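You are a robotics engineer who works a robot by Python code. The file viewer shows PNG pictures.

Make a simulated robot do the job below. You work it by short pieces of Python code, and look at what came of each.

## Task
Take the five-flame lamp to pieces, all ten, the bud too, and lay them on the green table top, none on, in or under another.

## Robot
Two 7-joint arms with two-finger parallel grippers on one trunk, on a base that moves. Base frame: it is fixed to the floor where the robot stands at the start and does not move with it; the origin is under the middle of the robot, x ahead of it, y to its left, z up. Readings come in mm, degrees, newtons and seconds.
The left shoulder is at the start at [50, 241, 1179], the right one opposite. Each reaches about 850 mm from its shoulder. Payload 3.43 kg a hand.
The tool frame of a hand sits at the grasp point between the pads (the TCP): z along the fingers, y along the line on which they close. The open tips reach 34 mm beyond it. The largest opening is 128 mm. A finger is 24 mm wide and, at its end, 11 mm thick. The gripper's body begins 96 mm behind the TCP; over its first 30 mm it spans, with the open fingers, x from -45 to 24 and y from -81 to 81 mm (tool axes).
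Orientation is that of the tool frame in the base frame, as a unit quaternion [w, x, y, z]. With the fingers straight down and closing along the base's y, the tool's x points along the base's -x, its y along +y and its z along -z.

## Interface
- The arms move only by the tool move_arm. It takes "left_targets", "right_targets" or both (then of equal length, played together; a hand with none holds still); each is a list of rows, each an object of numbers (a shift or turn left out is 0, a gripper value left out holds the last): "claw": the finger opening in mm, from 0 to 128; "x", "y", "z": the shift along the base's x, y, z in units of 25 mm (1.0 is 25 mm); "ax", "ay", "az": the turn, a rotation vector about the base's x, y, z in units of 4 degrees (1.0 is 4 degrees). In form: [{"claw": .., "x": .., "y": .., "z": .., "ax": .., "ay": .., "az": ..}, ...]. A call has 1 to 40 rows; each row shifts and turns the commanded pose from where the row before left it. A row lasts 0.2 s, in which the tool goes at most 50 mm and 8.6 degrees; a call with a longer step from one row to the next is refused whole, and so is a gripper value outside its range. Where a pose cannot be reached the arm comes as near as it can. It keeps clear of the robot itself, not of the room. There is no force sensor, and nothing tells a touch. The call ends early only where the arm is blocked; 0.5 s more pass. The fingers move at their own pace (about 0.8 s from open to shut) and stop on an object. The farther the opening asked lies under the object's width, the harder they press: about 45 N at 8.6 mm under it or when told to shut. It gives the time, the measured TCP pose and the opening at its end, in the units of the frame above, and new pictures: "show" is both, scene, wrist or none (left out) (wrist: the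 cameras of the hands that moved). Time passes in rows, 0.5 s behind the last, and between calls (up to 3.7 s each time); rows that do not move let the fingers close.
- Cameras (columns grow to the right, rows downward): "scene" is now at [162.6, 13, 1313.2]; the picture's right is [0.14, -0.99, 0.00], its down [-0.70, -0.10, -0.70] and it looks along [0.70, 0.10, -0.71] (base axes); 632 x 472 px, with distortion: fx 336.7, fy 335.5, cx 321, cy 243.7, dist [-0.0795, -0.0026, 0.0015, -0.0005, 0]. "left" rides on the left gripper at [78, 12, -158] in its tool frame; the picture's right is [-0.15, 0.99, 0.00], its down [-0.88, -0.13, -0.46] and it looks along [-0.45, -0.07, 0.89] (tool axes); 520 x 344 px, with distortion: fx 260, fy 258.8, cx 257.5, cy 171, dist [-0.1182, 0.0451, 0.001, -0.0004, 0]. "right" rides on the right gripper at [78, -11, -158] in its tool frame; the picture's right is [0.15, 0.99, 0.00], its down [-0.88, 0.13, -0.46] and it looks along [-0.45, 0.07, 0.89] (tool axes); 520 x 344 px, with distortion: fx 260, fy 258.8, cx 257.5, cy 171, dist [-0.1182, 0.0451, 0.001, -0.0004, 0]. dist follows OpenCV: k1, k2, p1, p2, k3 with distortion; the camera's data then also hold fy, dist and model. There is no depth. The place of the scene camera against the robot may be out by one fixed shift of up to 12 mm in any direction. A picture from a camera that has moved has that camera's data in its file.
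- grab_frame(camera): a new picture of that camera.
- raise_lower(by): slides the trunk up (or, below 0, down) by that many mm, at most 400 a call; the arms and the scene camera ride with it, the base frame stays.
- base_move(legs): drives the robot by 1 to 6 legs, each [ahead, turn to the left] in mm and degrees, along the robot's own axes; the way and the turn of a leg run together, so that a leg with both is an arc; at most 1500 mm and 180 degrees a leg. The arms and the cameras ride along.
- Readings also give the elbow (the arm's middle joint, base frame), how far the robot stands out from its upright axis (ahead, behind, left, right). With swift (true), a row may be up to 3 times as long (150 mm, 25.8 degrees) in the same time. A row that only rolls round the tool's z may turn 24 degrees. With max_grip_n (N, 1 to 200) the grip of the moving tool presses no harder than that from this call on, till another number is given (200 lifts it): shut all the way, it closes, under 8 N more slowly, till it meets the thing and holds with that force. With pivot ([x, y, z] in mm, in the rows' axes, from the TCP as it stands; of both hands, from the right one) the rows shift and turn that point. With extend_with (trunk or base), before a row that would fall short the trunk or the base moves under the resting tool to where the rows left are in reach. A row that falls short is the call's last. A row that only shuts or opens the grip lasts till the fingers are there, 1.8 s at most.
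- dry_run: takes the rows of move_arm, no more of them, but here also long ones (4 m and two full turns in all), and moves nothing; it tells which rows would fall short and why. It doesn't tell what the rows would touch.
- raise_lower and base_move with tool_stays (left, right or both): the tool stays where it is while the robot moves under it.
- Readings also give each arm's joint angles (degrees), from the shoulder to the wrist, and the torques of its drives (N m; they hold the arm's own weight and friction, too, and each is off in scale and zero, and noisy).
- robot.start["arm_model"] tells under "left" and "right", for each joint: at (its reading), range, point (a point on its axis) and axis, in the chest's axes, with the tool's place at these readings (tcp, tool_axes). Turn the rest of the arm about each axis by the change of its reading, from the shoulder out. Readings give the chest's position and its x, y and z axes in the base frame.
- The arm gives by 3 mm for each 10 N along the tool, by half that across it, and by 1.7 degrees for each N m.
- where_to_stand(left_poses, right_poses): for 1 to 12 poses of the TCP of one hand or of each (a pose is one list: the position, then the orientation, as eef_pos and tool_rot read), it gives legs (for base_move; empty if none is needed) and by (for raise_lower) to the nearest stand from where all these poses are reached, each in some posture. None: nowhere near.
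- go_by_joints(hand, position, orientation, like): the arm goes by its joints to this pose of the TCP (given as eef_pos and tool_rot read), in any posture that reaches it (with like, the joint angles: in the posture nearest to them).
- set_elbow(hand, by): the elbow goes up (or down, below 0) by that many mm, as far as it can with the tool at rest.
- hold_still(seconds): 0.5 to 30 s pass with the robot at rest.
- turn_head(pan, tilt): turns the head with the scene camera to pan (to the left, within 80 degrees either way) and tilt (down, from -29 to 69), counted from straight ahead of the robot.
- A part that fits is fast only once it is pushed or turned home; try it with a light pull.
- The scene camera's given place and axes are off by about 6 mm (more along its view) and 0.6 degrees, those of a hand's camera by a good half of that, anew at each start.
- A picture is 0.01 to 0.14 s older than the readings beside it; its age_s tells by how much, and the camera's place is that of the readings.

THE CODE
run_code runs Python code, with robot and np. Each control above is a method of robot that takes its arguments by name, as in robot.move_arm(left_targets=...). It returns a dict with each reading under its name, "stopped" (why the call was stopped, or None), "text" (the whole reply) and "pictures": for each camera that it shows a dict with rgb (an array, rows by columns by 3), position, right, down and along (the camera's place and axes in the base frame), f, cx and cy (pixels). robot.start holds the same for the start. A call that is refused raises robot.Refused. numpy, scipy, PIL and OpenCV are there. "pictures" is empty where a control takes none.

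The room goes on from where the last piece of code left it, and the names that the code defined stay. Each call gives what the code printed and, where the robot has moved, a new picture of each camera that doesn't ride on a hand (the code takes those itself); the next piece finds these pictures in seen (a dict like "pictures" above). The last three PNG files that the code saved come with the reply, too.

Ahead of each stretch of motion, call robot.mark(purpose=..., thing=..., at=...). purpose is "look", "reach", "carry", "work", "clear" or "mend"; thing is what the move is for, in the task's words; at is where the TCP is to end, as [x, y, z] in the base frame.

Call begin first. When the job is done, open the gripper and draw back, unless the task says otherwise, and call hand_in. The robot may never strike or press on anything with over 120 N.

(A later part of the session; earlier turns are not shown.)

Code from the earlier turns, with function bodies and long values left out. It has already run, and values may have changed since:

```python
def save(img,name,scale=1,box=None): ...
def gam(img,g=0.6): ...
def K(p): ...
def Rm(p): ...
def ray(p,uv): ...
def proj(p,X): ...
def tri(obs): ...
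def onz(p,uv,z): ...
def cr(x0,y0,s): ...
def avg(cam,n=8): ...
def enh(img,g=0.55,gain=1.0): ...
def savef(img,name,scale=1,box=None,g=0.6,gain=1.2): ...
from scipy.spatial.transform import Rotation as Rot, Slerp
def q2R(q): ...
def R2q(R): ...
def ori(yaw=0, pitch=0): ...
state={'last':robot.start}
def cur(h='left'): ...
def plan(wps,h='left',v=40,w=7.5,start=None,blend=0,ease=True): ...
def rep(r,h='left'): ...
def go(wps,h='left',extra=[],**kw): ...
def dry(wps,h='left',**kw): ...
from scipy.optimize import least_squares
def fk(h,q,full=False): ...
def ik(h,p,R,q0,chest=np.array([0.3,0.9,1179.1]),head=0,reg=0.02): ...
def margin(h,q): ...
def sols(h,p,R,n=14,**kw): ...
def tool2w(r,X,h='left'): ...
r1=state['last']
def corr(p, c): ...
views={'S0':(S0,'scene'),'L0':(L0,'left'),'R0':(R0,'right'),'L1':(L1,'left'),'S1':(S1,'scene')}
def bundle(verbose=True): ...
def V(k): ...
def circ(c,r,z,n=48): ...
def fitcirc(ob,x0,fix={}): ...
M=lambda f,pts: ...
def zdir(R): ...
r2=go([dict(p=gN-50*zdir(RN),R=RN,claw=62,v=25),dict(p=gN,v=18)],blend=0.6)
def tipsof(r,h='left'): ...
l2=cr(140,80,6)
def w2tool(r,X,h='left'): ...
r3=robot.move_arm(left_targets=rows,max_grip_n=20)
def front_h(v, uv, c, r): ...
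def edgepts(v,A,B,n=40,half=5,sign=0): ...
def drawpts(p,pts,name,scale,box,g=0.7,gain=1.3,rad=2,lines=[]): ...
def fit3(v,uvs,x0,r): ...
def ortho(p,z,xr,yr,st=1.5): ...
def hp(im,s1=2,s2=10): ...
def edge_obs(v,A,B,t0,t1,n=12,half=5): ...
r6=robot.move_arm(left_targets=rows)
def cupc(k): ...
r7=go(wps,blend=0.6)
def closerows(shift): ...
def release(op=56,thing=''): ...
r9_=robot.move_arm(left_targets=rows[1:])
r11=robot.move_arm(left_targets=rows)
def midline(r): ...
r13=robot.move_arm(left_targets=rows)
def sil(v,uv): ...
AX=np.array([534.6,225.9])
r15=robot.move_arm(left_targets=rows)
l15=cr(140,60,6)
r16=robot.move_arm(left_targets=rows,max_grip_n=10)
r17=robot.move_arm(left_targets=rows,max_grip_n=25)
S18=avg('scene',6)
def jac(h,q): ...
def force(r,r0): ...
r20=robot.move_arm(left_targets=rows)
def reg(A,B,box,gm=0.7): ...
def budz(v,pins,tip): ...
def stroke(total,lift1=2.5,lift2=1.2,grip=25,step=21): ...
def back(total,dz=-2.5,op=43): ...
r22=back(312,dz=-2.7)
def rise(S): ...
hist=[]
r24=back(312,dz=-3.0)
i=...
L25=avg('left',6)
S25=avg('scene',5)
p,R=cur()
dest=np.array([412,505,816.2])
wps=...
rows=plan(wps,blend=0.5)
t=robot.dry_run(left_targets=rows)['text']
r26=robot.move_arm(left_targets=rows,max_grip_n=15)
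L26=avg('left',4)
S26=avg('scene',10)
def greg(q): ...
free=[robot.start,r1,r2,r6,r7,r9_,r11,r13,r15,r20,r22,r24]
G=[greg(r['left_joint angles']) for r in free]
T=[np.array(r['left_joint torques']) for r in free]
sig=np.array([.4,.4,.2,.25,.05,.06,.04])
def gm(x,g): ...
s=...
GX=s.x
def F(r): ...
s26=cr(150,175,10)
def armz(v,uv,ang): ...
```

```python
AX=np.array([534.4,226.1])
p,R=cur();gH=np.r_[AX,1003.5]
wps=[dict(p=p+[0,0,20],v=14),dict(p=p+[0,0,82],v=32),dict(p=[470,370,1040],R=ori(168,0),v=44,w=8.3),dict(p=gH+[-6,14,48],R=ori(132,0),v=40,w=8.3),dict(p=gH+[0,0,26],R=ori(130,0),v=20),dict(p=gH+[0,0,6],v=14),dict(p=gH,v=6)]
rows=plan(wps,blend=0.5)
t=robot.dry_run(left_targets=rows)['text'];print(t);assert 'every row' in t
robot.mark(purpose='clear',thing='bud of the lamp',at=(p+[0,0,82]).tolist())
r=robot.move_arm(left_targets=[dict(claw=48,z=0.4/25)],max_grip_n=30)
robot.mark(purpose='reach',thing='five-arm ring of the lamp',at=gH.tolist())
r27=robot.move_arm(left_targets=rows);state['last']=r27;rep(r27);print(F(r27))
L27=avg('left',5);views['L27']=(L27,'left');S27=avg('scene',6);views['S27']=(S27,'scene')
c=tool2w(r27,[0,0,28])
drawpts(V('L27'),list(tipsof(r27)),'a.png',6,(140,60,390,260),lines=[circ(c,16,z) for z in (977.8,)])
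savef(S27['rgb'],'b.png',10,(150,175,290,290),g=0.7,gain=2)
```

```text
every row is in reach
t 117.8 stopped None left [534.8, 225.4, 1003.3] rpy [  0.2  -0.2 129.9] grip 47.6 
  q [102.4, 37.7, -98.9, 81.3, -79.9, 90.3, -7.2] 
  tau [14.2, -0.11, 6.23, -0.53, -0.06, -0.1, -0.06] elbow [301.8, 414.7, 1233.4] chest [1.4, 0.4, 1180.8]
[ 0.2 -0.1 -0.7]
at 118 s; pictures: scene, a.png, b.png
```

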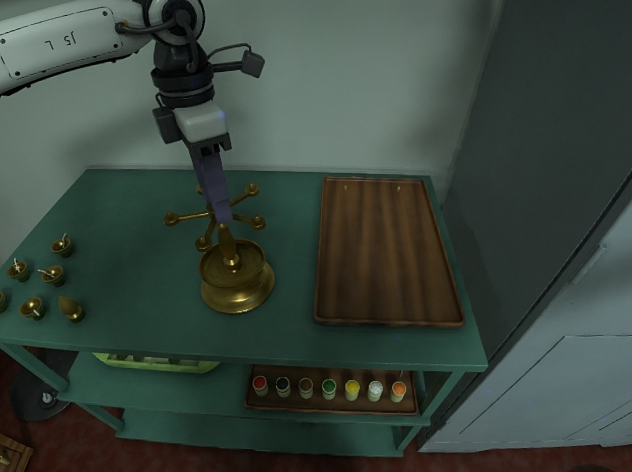

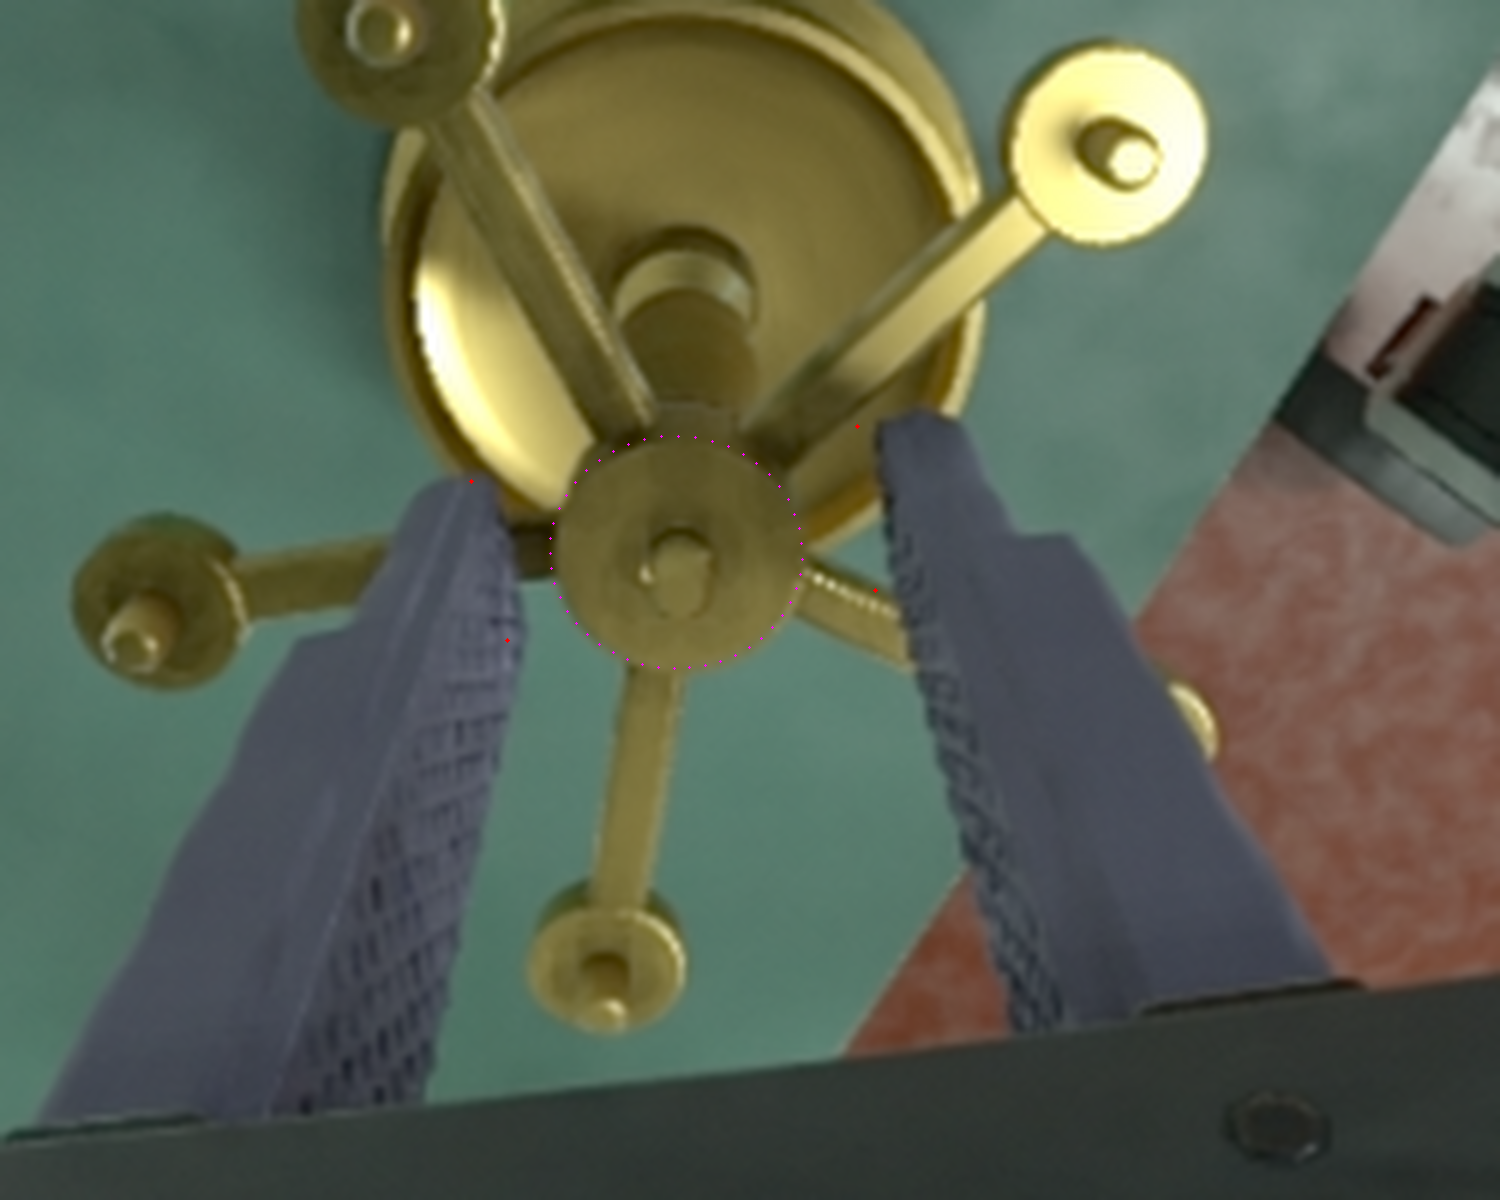

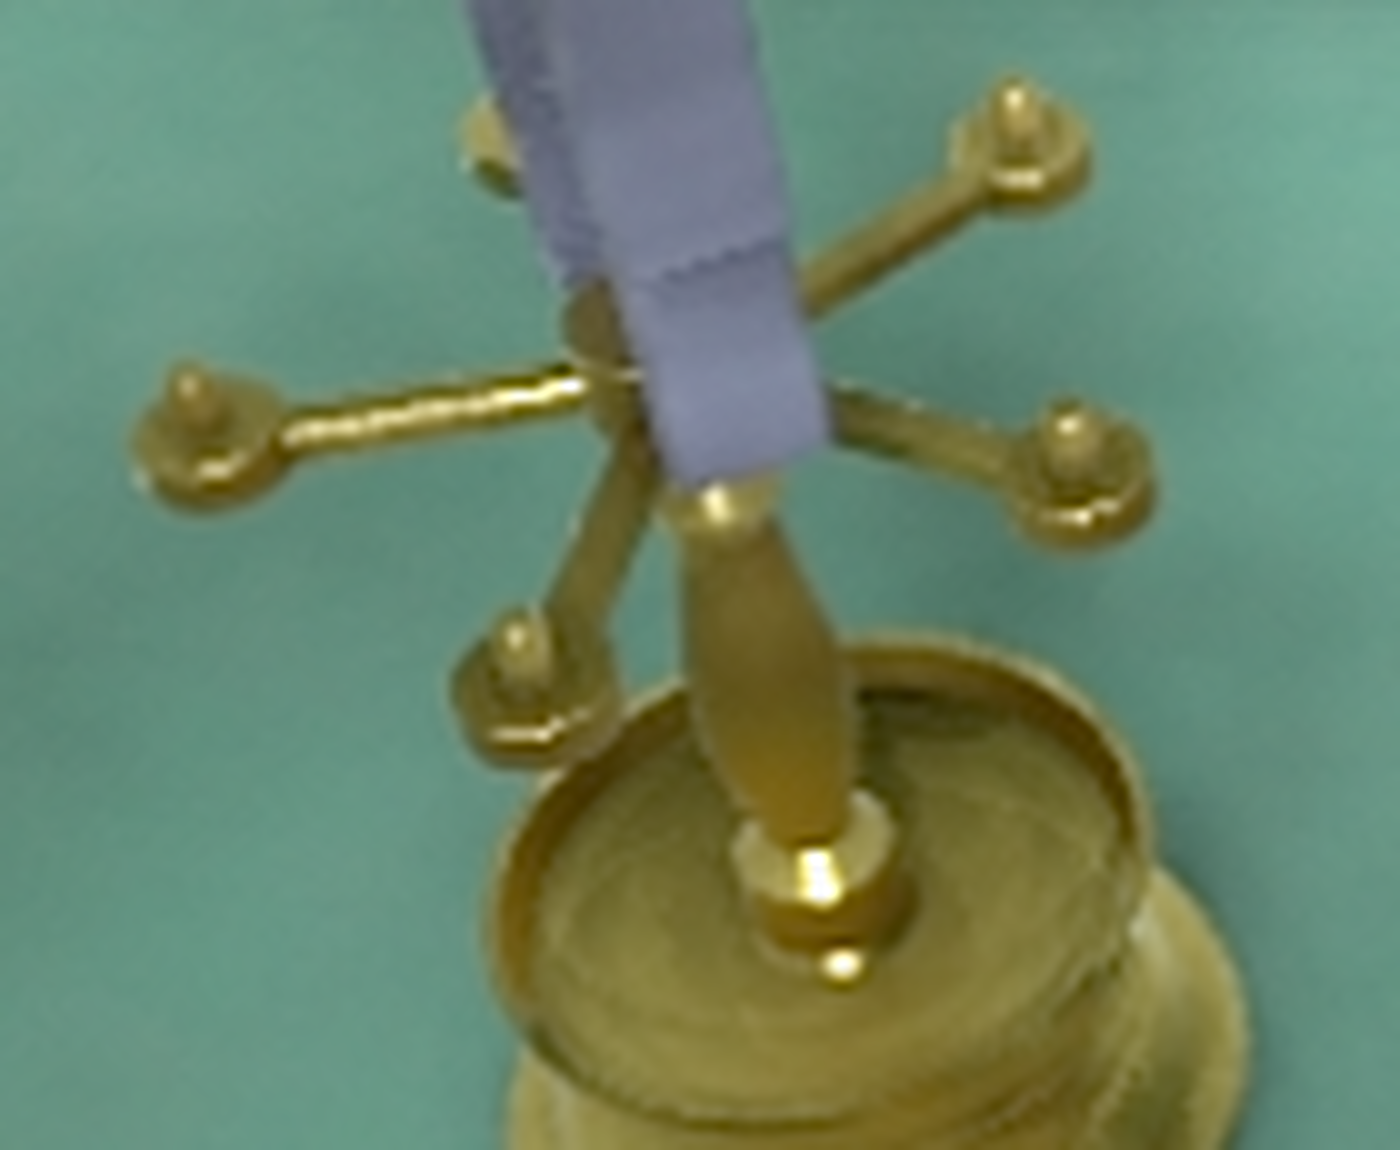

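```python
# camera in the tool frame, averaged over many readings
pos=[];rots=[]
for v,r in [('L0',robot.start),('L1',r1),('L2',r2),('L3',r3),('L6',r6),('L7',r7),('L9',r9_),('L11',r11),('L13',r13),('L15',r15),('L16',r16),('L17',r17),('L20',r20),('L24',r24),('L27',r27)]:
    p=V(v);pos.append(w2tool(r,p['position']));rots.append(Rot.from_matrix(Rm(p)@q2R(r['left_tool_rot']).as_matrix()))
Rt=Rot.concatenate(rots).mean().as_matrix();CT=dict(L27);CT.update(position=np.mean(pos,0),right=Rt[0],down=Rt[1],along=Rt[2])
print(CT['position'],np.std(pos,0))
g=47.6/2+1.2;print((proj(CT,[[11.5,-g,32],[11.5,g,32],[-11.5,-g,32]])-[140,60]+.5)*6)
def intool(uvs,r,x0=[0,0,25]):
    rays=[ray(CT,uv) for uv in uvs]
    s=least_squares(lambda x:np.array([np.linalg.norm((o+d*(x[2]-o[2])/d[2])[:2]-x[:2])-r for o,d in rays]),np.array(x0,float));return s.x,np.abs(s.fun).max().round(2)
hub=M(l15,[(555,555),(575,485),(625,447),(680,436),(745,455),(790,500),(806,560),(785,622),(740,660),(680,671),(615,652),(572,610)])
h,e=intool(hub,16);print(h,e);print(onz(CT,l15(680,553),25.5))
p,R=cur();sh=R.apply([0,onz(CT,l15(680,553),25.5)[1],0]);sh[2]=-1.2;print(sh)
robot.mark(purpose='work',thing='five-arm ring of the lamp',at=(p+sh+[0,0,8]).tolist())
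rows=[dict(x=sh[0]/25,y=sh[1]/25,z=sh[2]/25,claw=42),dict(claw=0),dict(z=2/25),dict(z=3/25),dict(z=3/25)]
r28=robot.move_arm(left_targets=rows,max_grip_n=22);state['last']=r28;rep(r28);print(F(r28))
L28=avg('left',4);S28=avg('scene',6);views['L28']=(L28,'left');views['S28']=(S28,'scene')
savef(L28['rgb'],'a.png',6,(140,60,390,260),g=0.7,gain=1.3)
savef(S28['rgb'],'b.png',10,(150,175,290,290),g=0.7,gain=2)
```

```text
[  74.4   12.2 -159.3] [0.8 1.2 0.9]
[[489.5 476.6]
 [873.8 422.3]
 [524.1 634.5]]
[ 0.1 -1.5 23. ] 0.36
[-0.2 -1.7 25.5]
[ 1.3  1.1 -1.2]
t 120.4 stopped None left [535.7, 226.7, 1009.0] rpy [  0.2  -0.2 129.9] grip 30.1 
  q [102.8, 37.8, -98.6, 80.8, -79.7, 91.0, -7.7] 
  tau [16.25, -0.87, 7.38, -1.44, 0.03, 0.07, -0.05] elbow [301.6, 415.4, 1234.9] chest [1.5, 0.5, 1180.8]
[-0.5  0.1  3.7]
at 120 s; pictures: scene, a.png, b.png
```

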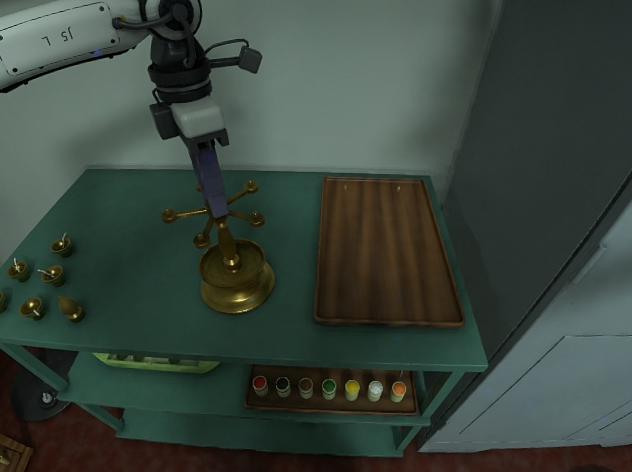

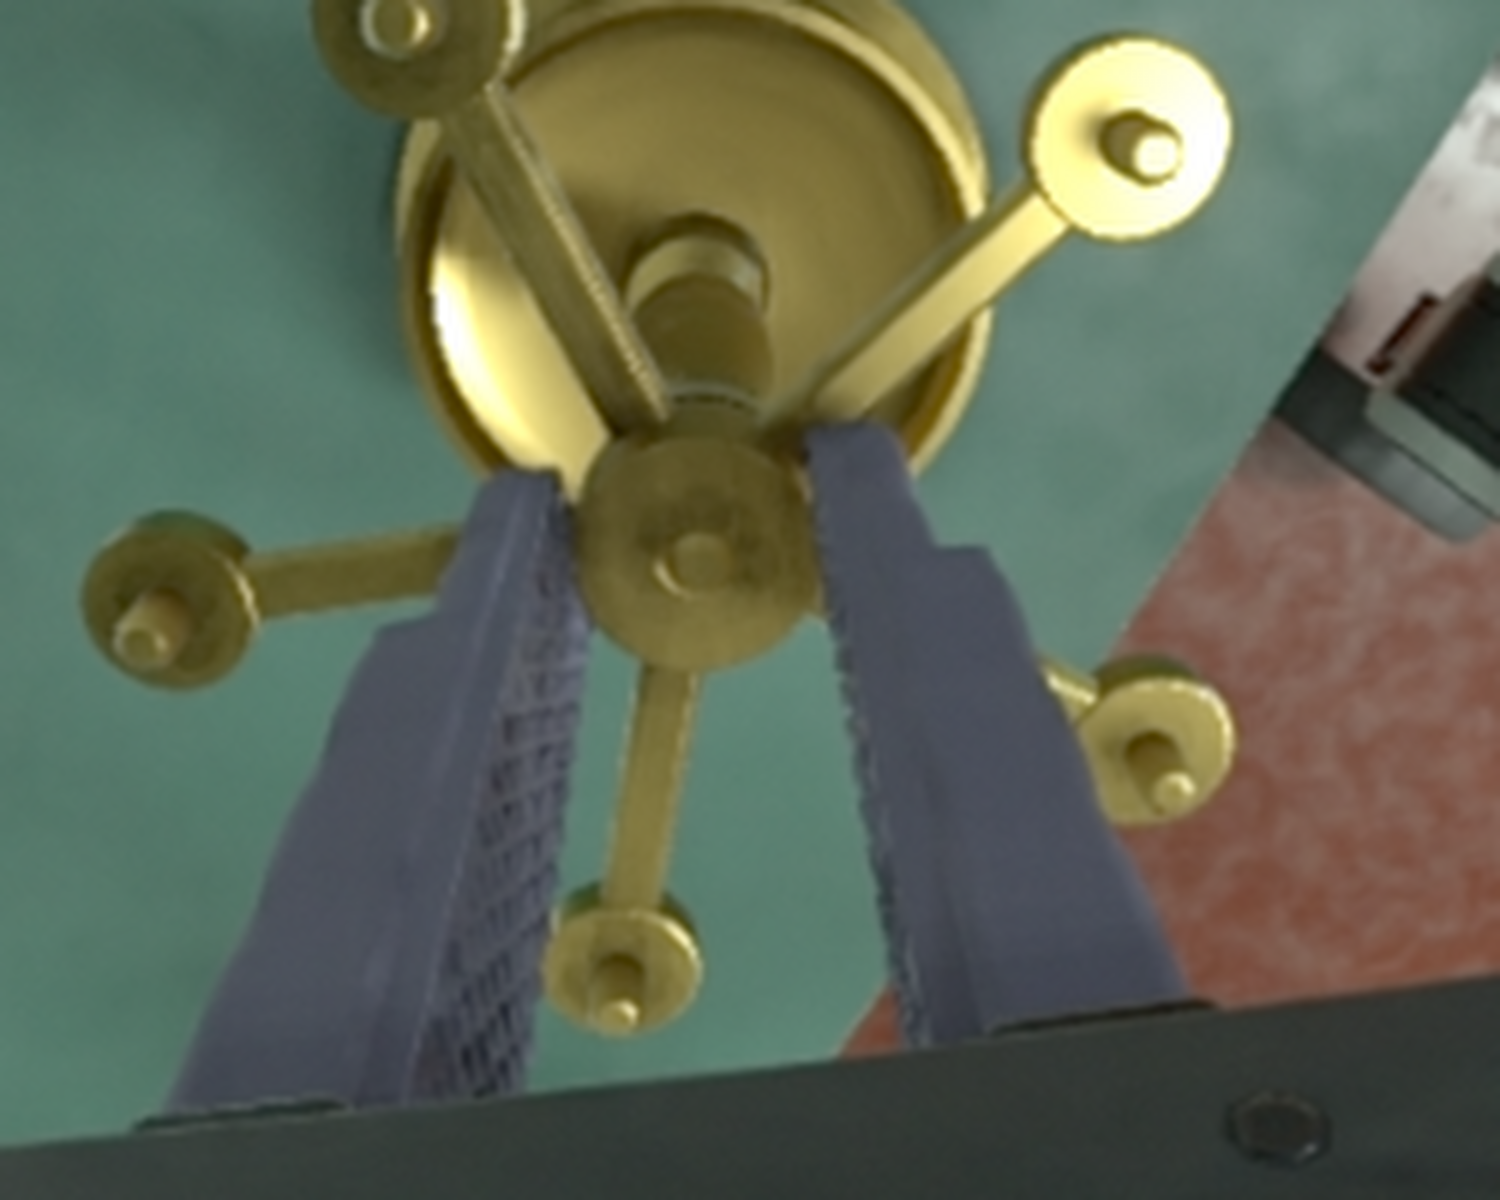

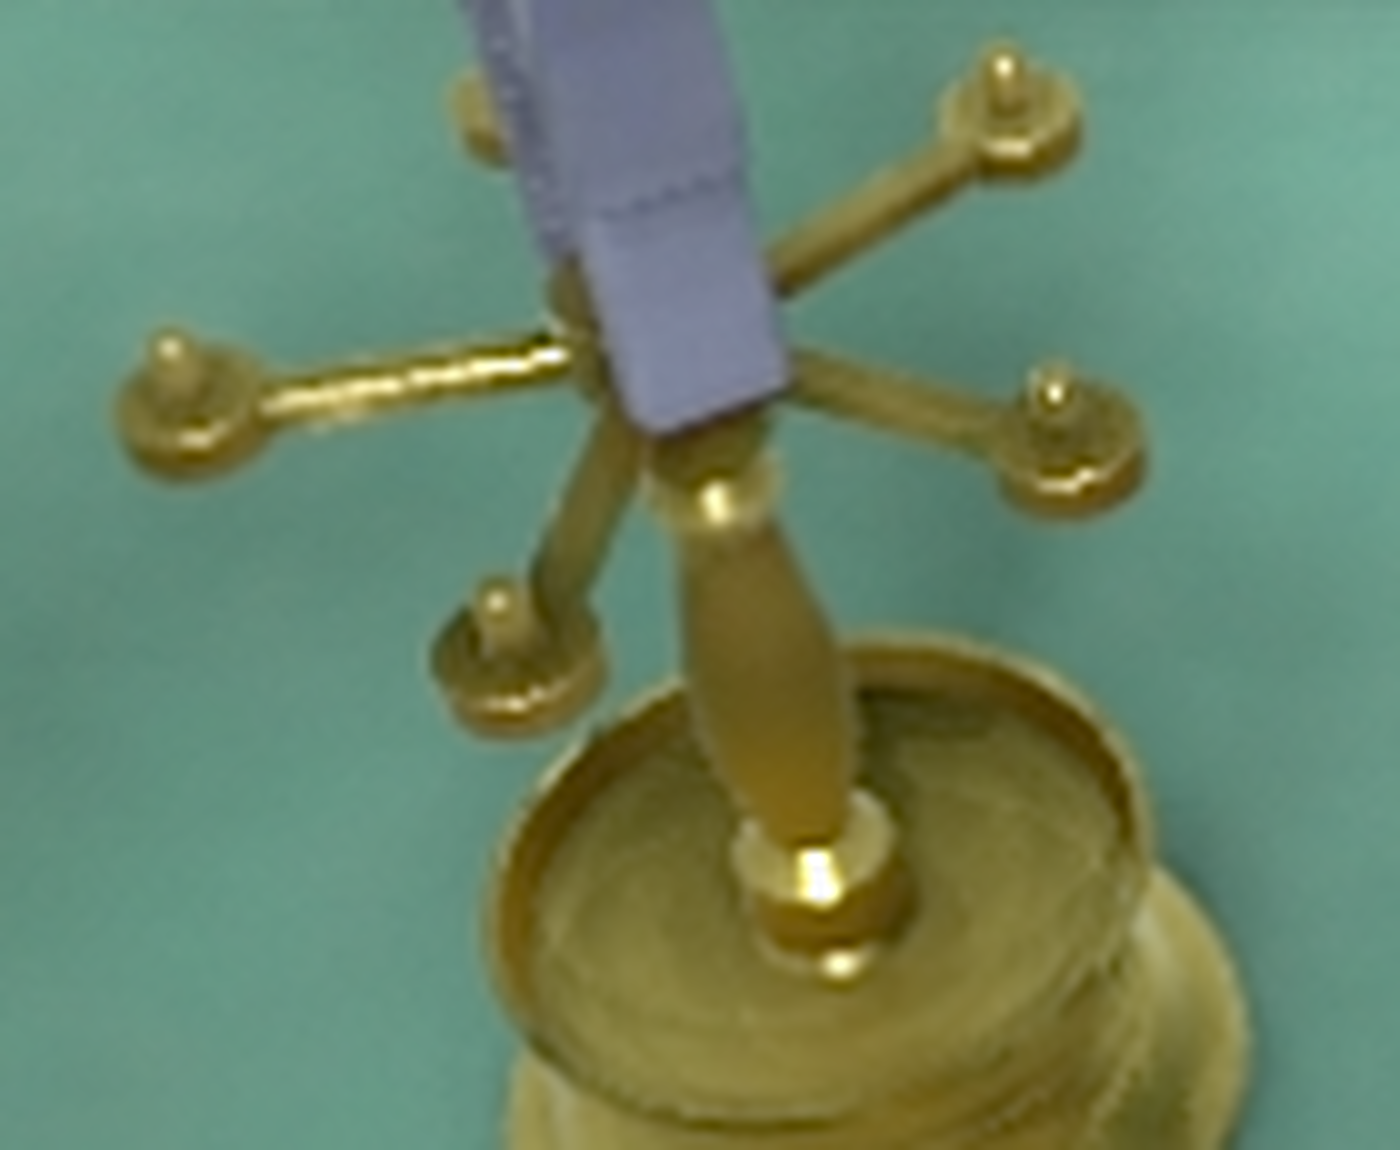

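```python
p,R=cur();dest=np.array([555,455,822.5])
robot.mark(purpose='carry',thing='five-arm ring of the lamp',at=dest.tolist())
r29=robot.move_arm(left_targets=[dict(z=4/25),dict(z=6/25),dict(z=5/25)]);state['last']=r29;rep(r29);print(F(r29))
L29=avg('left',4)
with np.printoptions(precision=2):
    for k,box in dict(hub=(238,150,276,175),bossA=(310,64,348,102),bossB=(152,143,184,177),bossC=(228,206,260,235)).items(): print(k,reg(L28,L29,box))
savef(L29['rgb'],'a.png',6,(140,60,390,260),g=0.7,gain=1.3)
```

```text
t 121.4 stopped None left [535.3, 227.2, 1023.4] rpy [  0.2  -0.2 129.9] grip 30.1 
  q [104.0, 37.5, -97.9, 80.2, -78.9, 92.7, -7.9] 
  tau [15.92, -0.93, 7.08, -1.53, 0.07, 0.02, -0.11] elbow [301.5, 415.5, 1241.8] chest [1.5, 0.5, 1180.8]
[-0.4 -0.1  2.8]
hub (array([0.12, 0.25]), 0.83)
bossA (array([0., 0.]), 1.0)
bossB (array([0., 0.]), 1.0)
bossC (array([0., 0.]), 0.99)
at 121 s; pictures: scene, a.png
```

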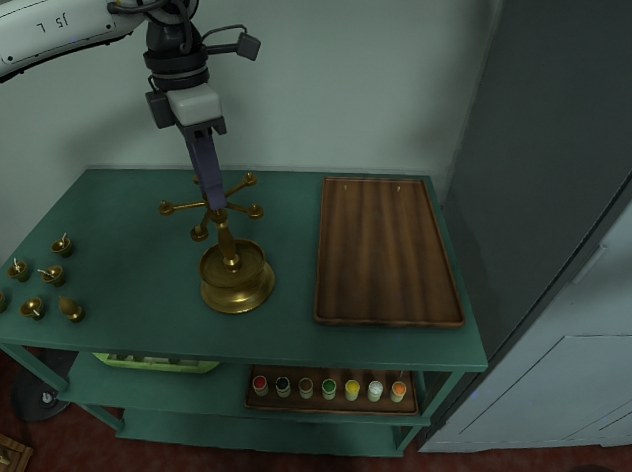

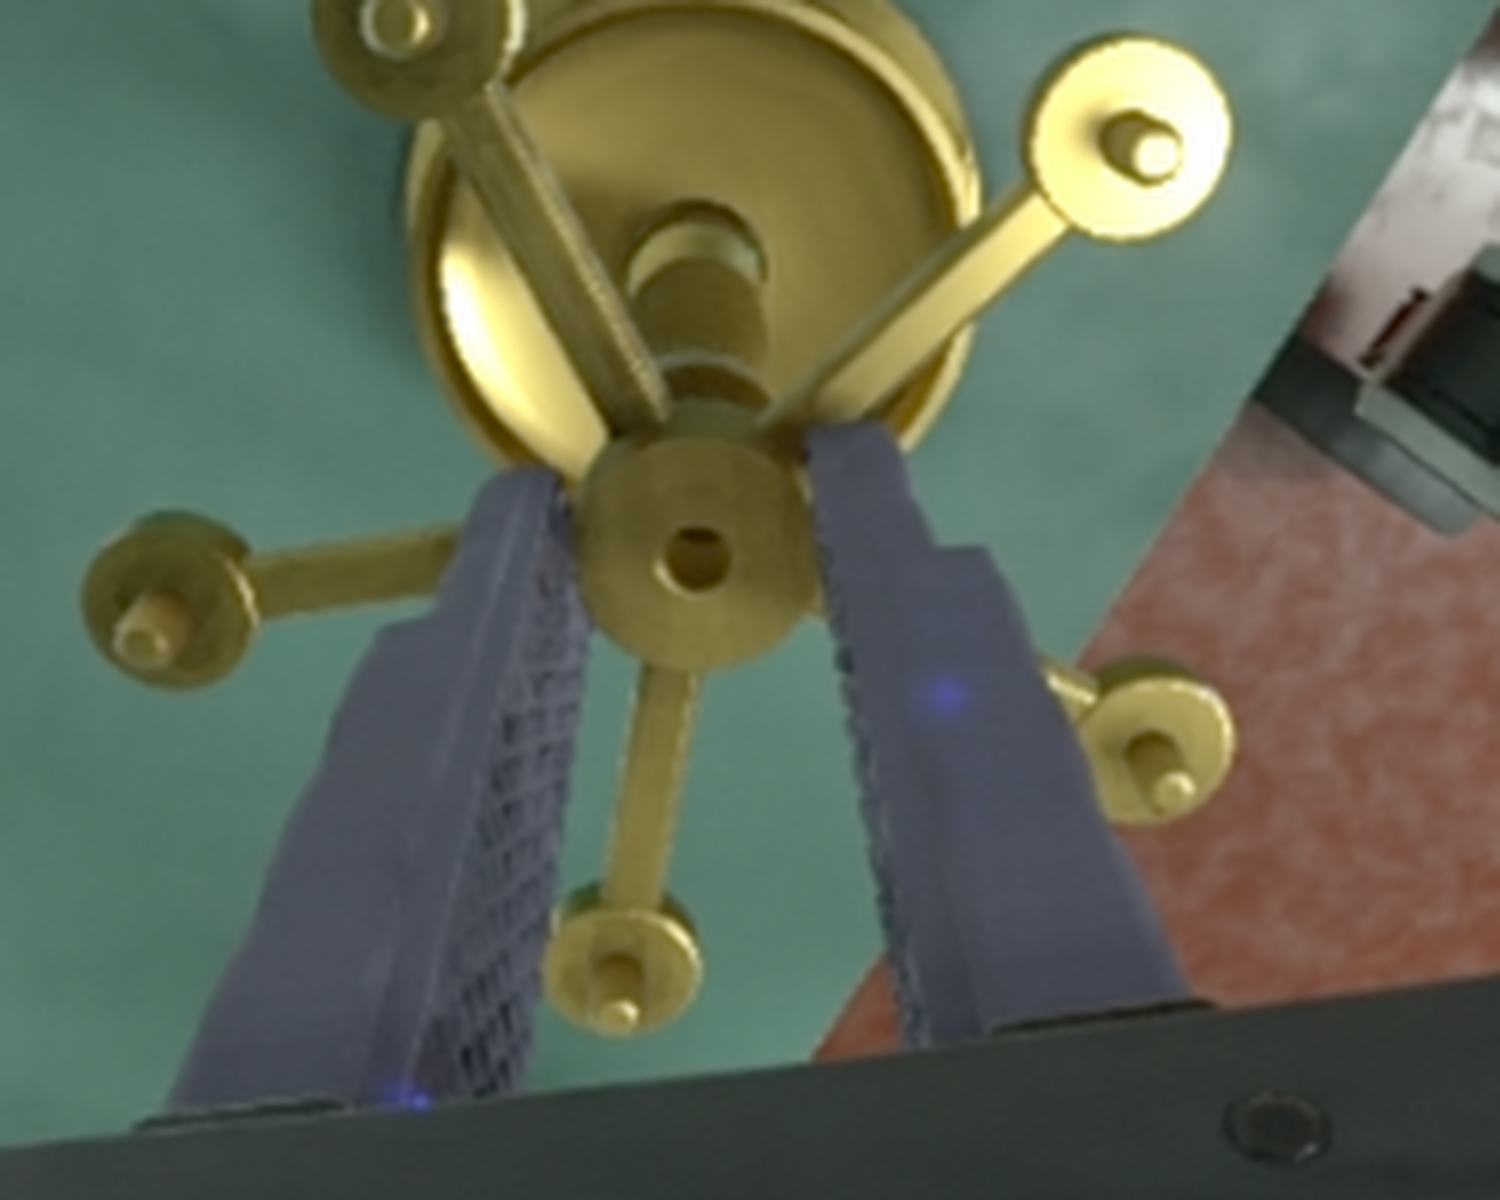

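```python
p,R=cur()
wps=[dict(p=p+[0,0,12],v=9),dict(p=p+[0,0,32],v=15),dict(p=[545,335,p[2]+32],R=ori(108,0),v=32),dict(p=[553,435,970],R=ori(84,0),v=40),dict(p=dest+[0,0,60],R=ori(68,0),v=38),dict(p=dest+[0,0,12],v=22),dict(p=dest,v=6)]
rows=plan(wps,blend=0.6)
t=robot.dry_run(left_targets=rows)['text'];print(t);assert 'every row' in t
r30=robot.move_arm(left_targets=rows);state['last']=r30;rep(r30);print(F(r30))
L30=avg('left',4);S30=avg('scene',12);views['L30']=(L30,'left');views['S30']=(S30,'scene')
savef(L30['rgb'],'a.png',3,None,g=0.7,gain=1.3)
savef(S30['rgb'],'b.png',10,(185,190,285,320),g=0.7,gain=2)
```

```text
every row is in reach
t 125.0 stopped None left [554.3, 454.7, 820.7] rpy [ 0.  0. 68.] grip 30.1 
  q [82.4, 48.7, -102.1, 54.6, -83.7, 72.6, -106.5] 
  tau [15.89, 1.94, 5.65, -0.6, -0.03, -0.08, 0.0] elbow [265.3, 463.4, 1144.2] chest [0.2, -0.0, 1179.8]
[0.2 0.1 3.3]
at 125 s; pictures: scene, a.png, b.png
```

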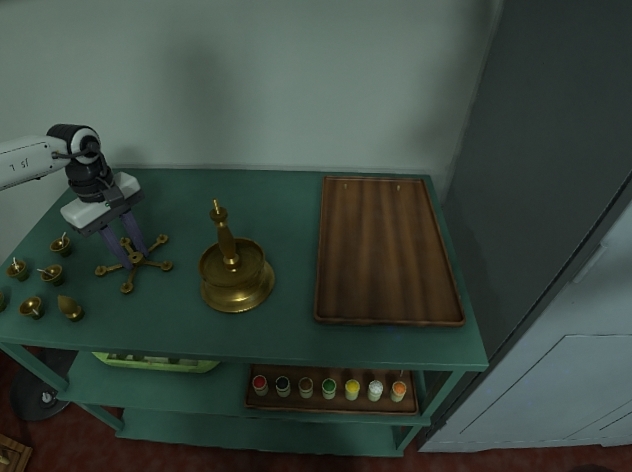

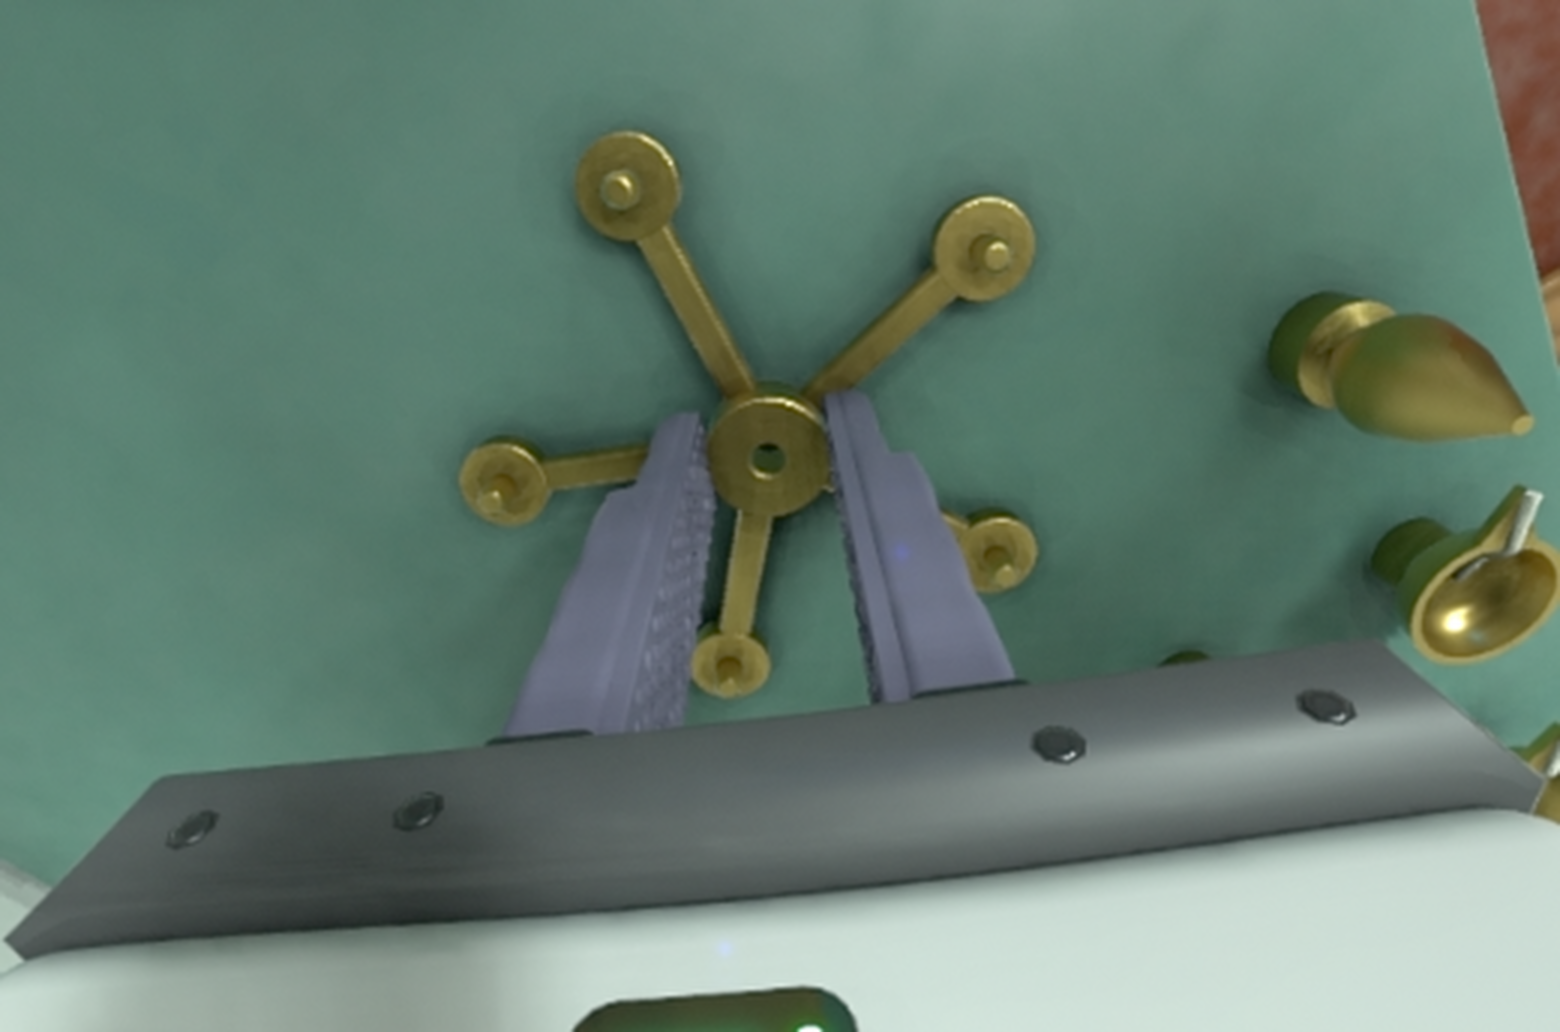

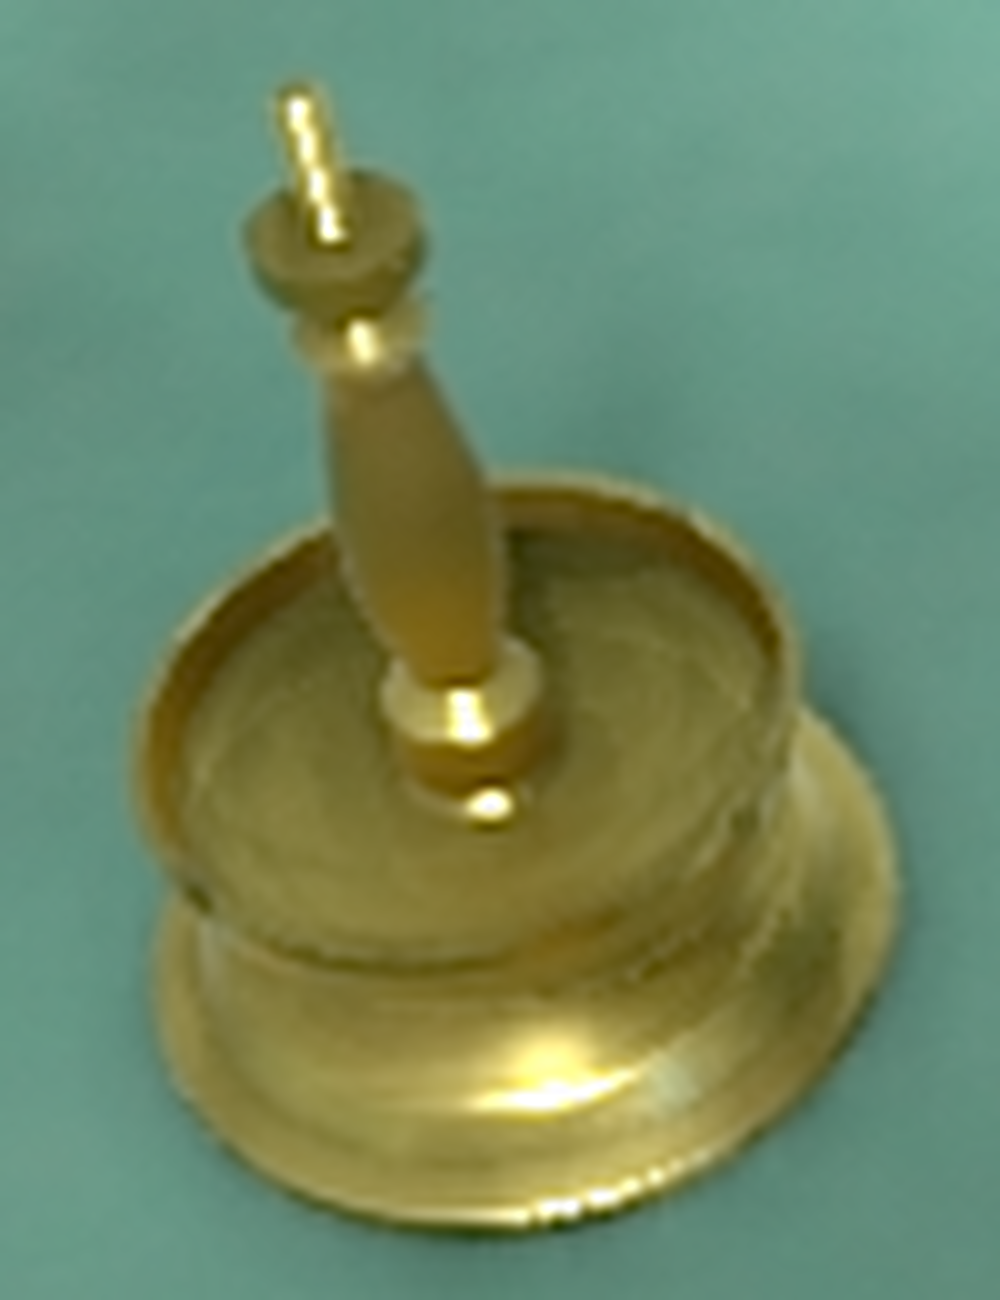

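```python
def settle(step=2.0,maxn=3,thr=0.0):
    for i in range(maxn):
        r=robot.move_arm(left_targets=[dict(z=-step/25)]);state['last']=r;f=F(r);print(r['left_eef_pos'],f)
        if f[2]<thr: break
    return r
r31=settle(2.5,3,0.5)
s30=cr(185,190,10)
for nm,a,b in [('stud top',(277,100),(320,90)),('cap',(243,245),(428,225)),('bead',(295,335),(430,315)),('neck',(325,385),(420,362)),('belly0',(327,480),(475,450)),('belly',(338,545),(497,510)),('belly2',(360,600),(505,575)),('low neck',(405,670),(497,655)),('sleeve top',(382,700),(543,680)),('sleeve bot',(405,765),(555,735))]:
    print(nm,sil('S30',s30(*a)),sil('S30',s30(*b)))
print(front_h('S30',s30(465,748),AX,14.3),front_h('S30',s30(475,790),AX,14.3))
```

```text
[555.4, 454.9, 821.8] [-0.2 -0.7 -0.1]
stud top (2.7, 988.8) (3.9, 988.7)
cap (13.9, 963.5) (14.6, 958.3)
bead (10.3, 942.9) (11.3, 939.9)
neck (8.0, 930.8) (7.7, 930.4)
belly0 (12.2, 910.5) (12.7, 908.4)
belly (13.7, 895.3) (13.7, 893.5)
belly2 (12.9, 881.2) (12.2, 877.5)
low neck (9.1, 861.1) (7.2, 858.3)
sleeve top (14.5, 855.5) (14.0, 849.0)
sleeve bot (14.1, 837.2) (13.5, 833.7)
[520.9 221.5 851.7] [520.7 221.9 840.1]
at 125 s; pictures: scene
```

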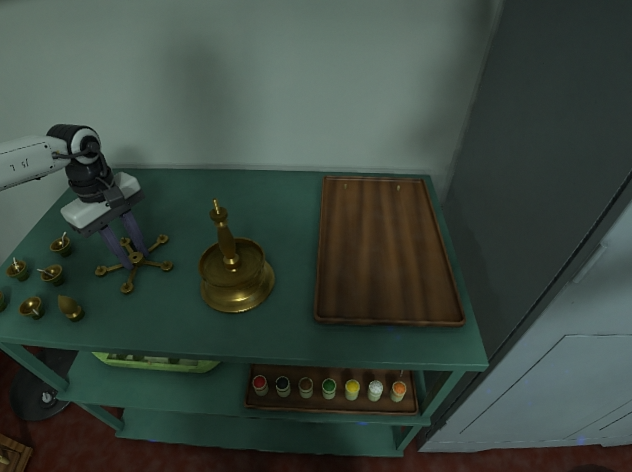

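```python
AX=np.array([534.8,226.2])
p,R=cur();gS=np.r_[AX,918.]
wps=[dict(p=p+[0,0,16],v=14),dict(p=p+[0,-4,60],v=32,R=ori(62,0)),dict(p=[542,310,1035],R=ori(20,0),v=44,w=8.3),dict(p=[AX[0],AX[1]+6,1046],R=ori(0,0),v=36,w=8.3),dict(p=np.r_[AX,1026],R=ori(-6,0),v=20),dict(p=gS+[0,0,20],R=ori(-16,0),v=24),dict(p=gS,v=14)]
rows=plan(wps,blend=0.5)
t=robot.dry_run(left_targets=rows)['text'];print(t);assert 'every row' in t
robot.mark(purpose='clear',thing='five-arm ring of the lamp',at=(p+[0,0,60]).tolist())
r=robot.move_arm(left_targets=[dict(claw=50,z=1/25)],max_grip_n=30)
robot.mark(purpose='reach',thing='stem of the lamp',at=gS.tolist())
r32=robot.move_arm(left_targets=rows);state['last']=r32;rep(r32);print(F(r32))
L32=avg('left',5);views['L32']=(L32,'left');S32=avg('scene',10);views['S32']=(S32,'scene')
CT['rgb']=L32['rgb'];z=r32['left_eef_pos'][2]
drawpts(CT,[[0,0,z-989]],'a.png',5,(130,60,400,290),lines=[circ((0,0),r_,z-zz) for r_,zz in ((14.3,961),(14.3,852),(60.5,847))])
savef(S32['rgb'],'b.png',10,(185,190,285,320),g=0.7,gain=2)
```

```text
every row is in reach
t 129.8 stopped None left [535.0, 224.4, 917.8] rpy [ -0.1  -0.1 -16. ] grip 50.2 
  q [91.5, 38.3, -97.5, 82.3, -87.9, 83.6, -152.3] 
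  tau [15.12, 0.81, 6.39, -0.11, -0.05, -0.1, -0.01] elbow [305.8, 417.5, 1187.5] chest [-0.2, -0.0, 1181.9]
[ 0.4 -0.1  0.2]
at 130 s; pictures: scene, a.png, b.png
```

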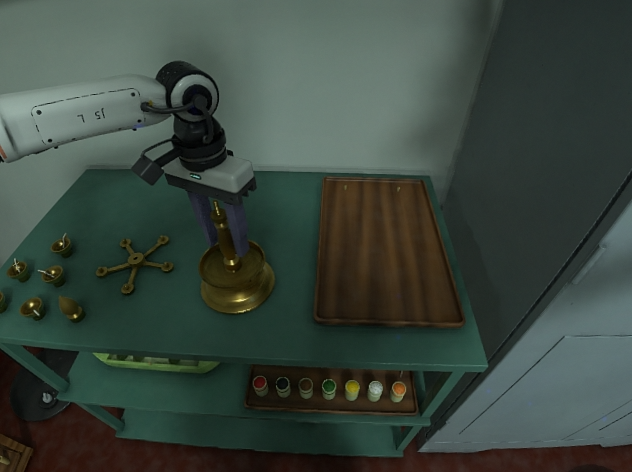

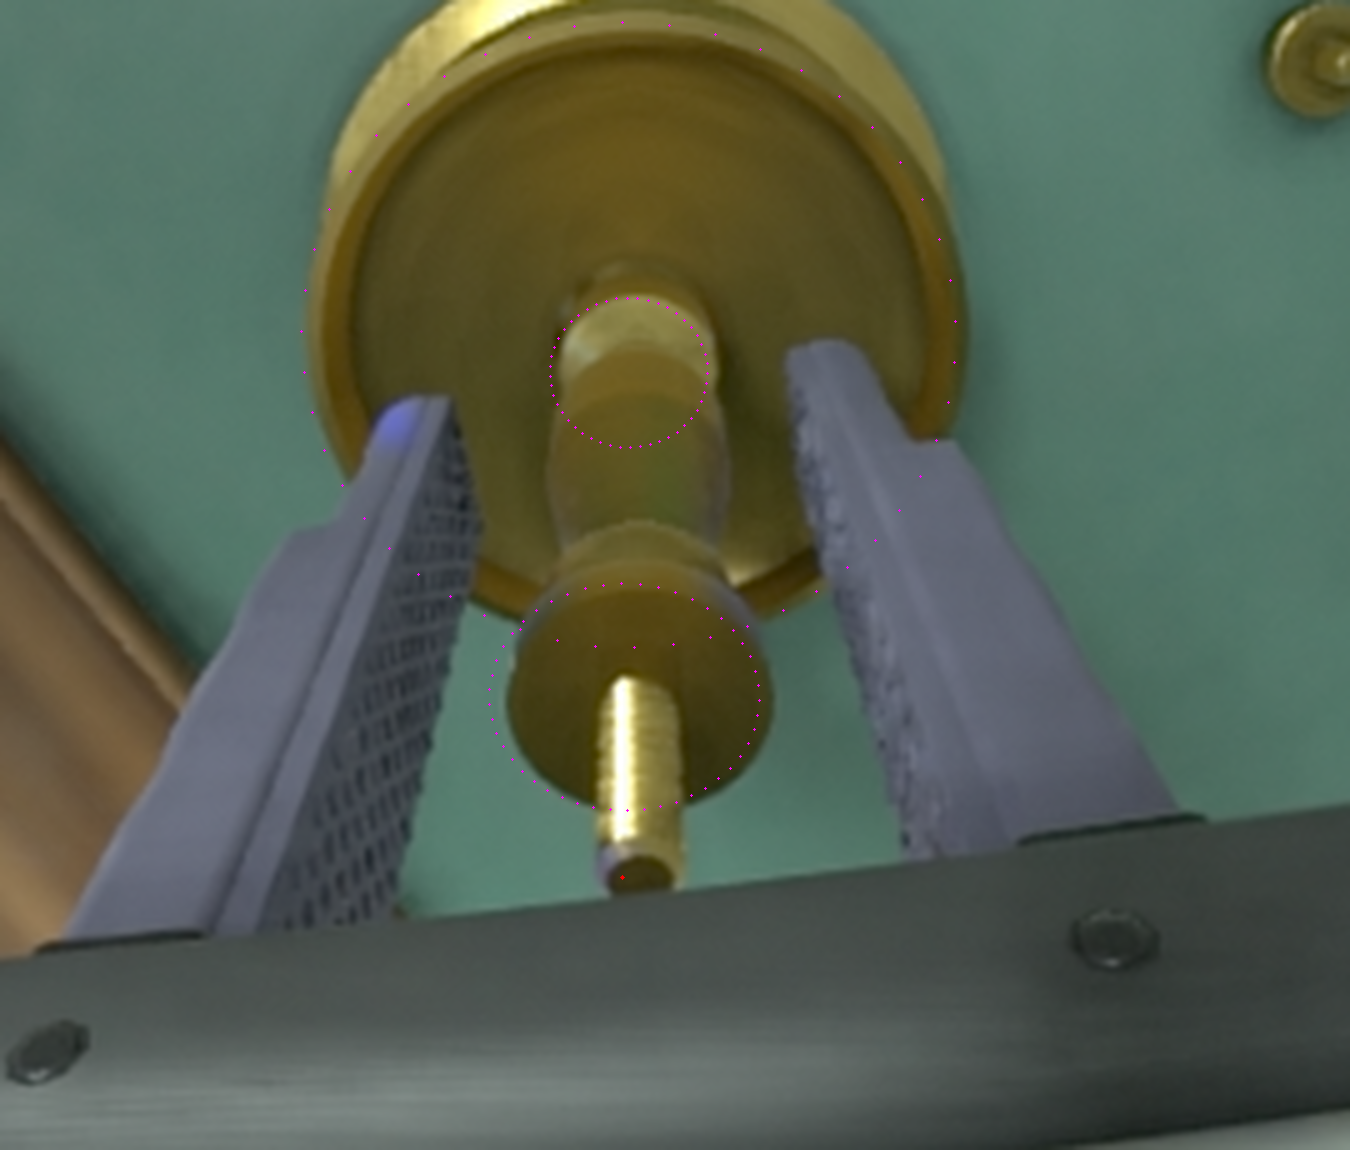

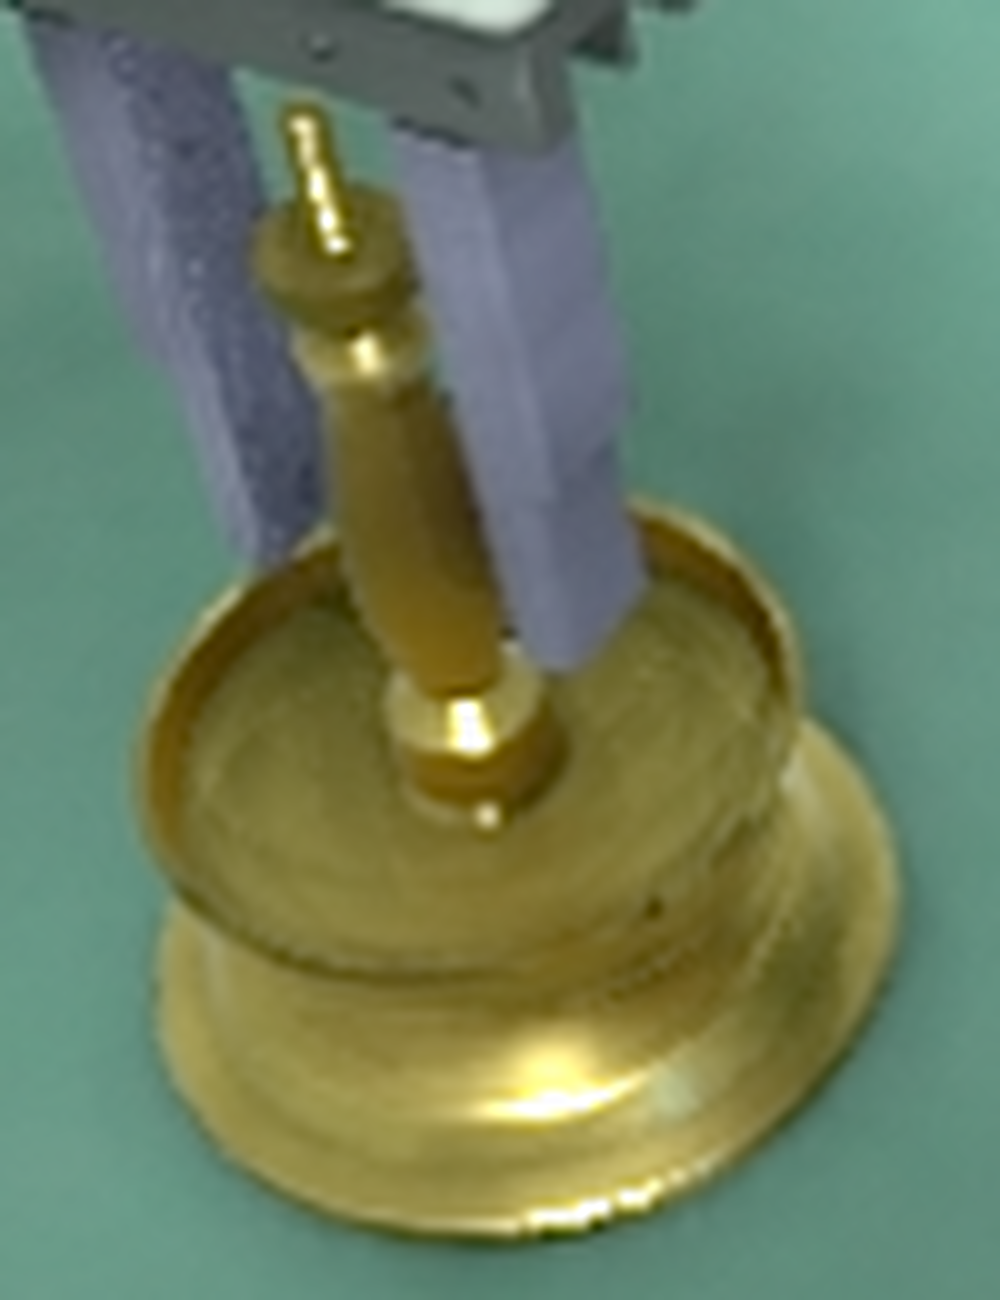

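```python
p,R=cur();sh=R.apply([0,1.2,0]);sh[2]=0
robot.mark(purpose='work',thing='stem of the lamp',at=(p+sh).tolist())
rows=[dict(x=sh[0]/25,y=sh[1]/25,claw=38),dict(claw=0),dict(z=-1/25,az=1.0)]+[dict(az=8/4)]*5+[dict(z=2.2/25,az=2),dict(z=2.0/25,az=2)]
r33=robot.move_arm(left_targets=rows,max_grip_n=30);state['last']=r33;rep(r33);print(F(r33))
L33=avg('left',5);views['L33']=(L33,'left');S33=avg('scene',10);views['S33']=(S33,'scene')
savef(L33['rgb'],'a.png',5,(130,30,400,260),g=0.7,gain=1.3)
savef(np.hstack([S32['rgb'][190:320,185:285],S33['rgb'][190:320,185:285]]),'b.png',8,None,g=0.7,gain=2)
```

```text
t 133.6 stopped None left [533.7, 227.0, 917.9] rpy [-0.1  0.1 43.8] grip 27.3 
  q [92.0, 38.4, -98.3, 82.4, -87.4, 83.2, -92.5] 
  tau [16.62, 0.48, 7.48, -0.73, 0.02, 0.72, -0.07] elbow [302.5, 417.5, 1186.2] chest [0.3, 0.1, 1182.2]
[-2.3  2.1  5.9]
at 134 s; pictures: scene, a.png, b.png
```

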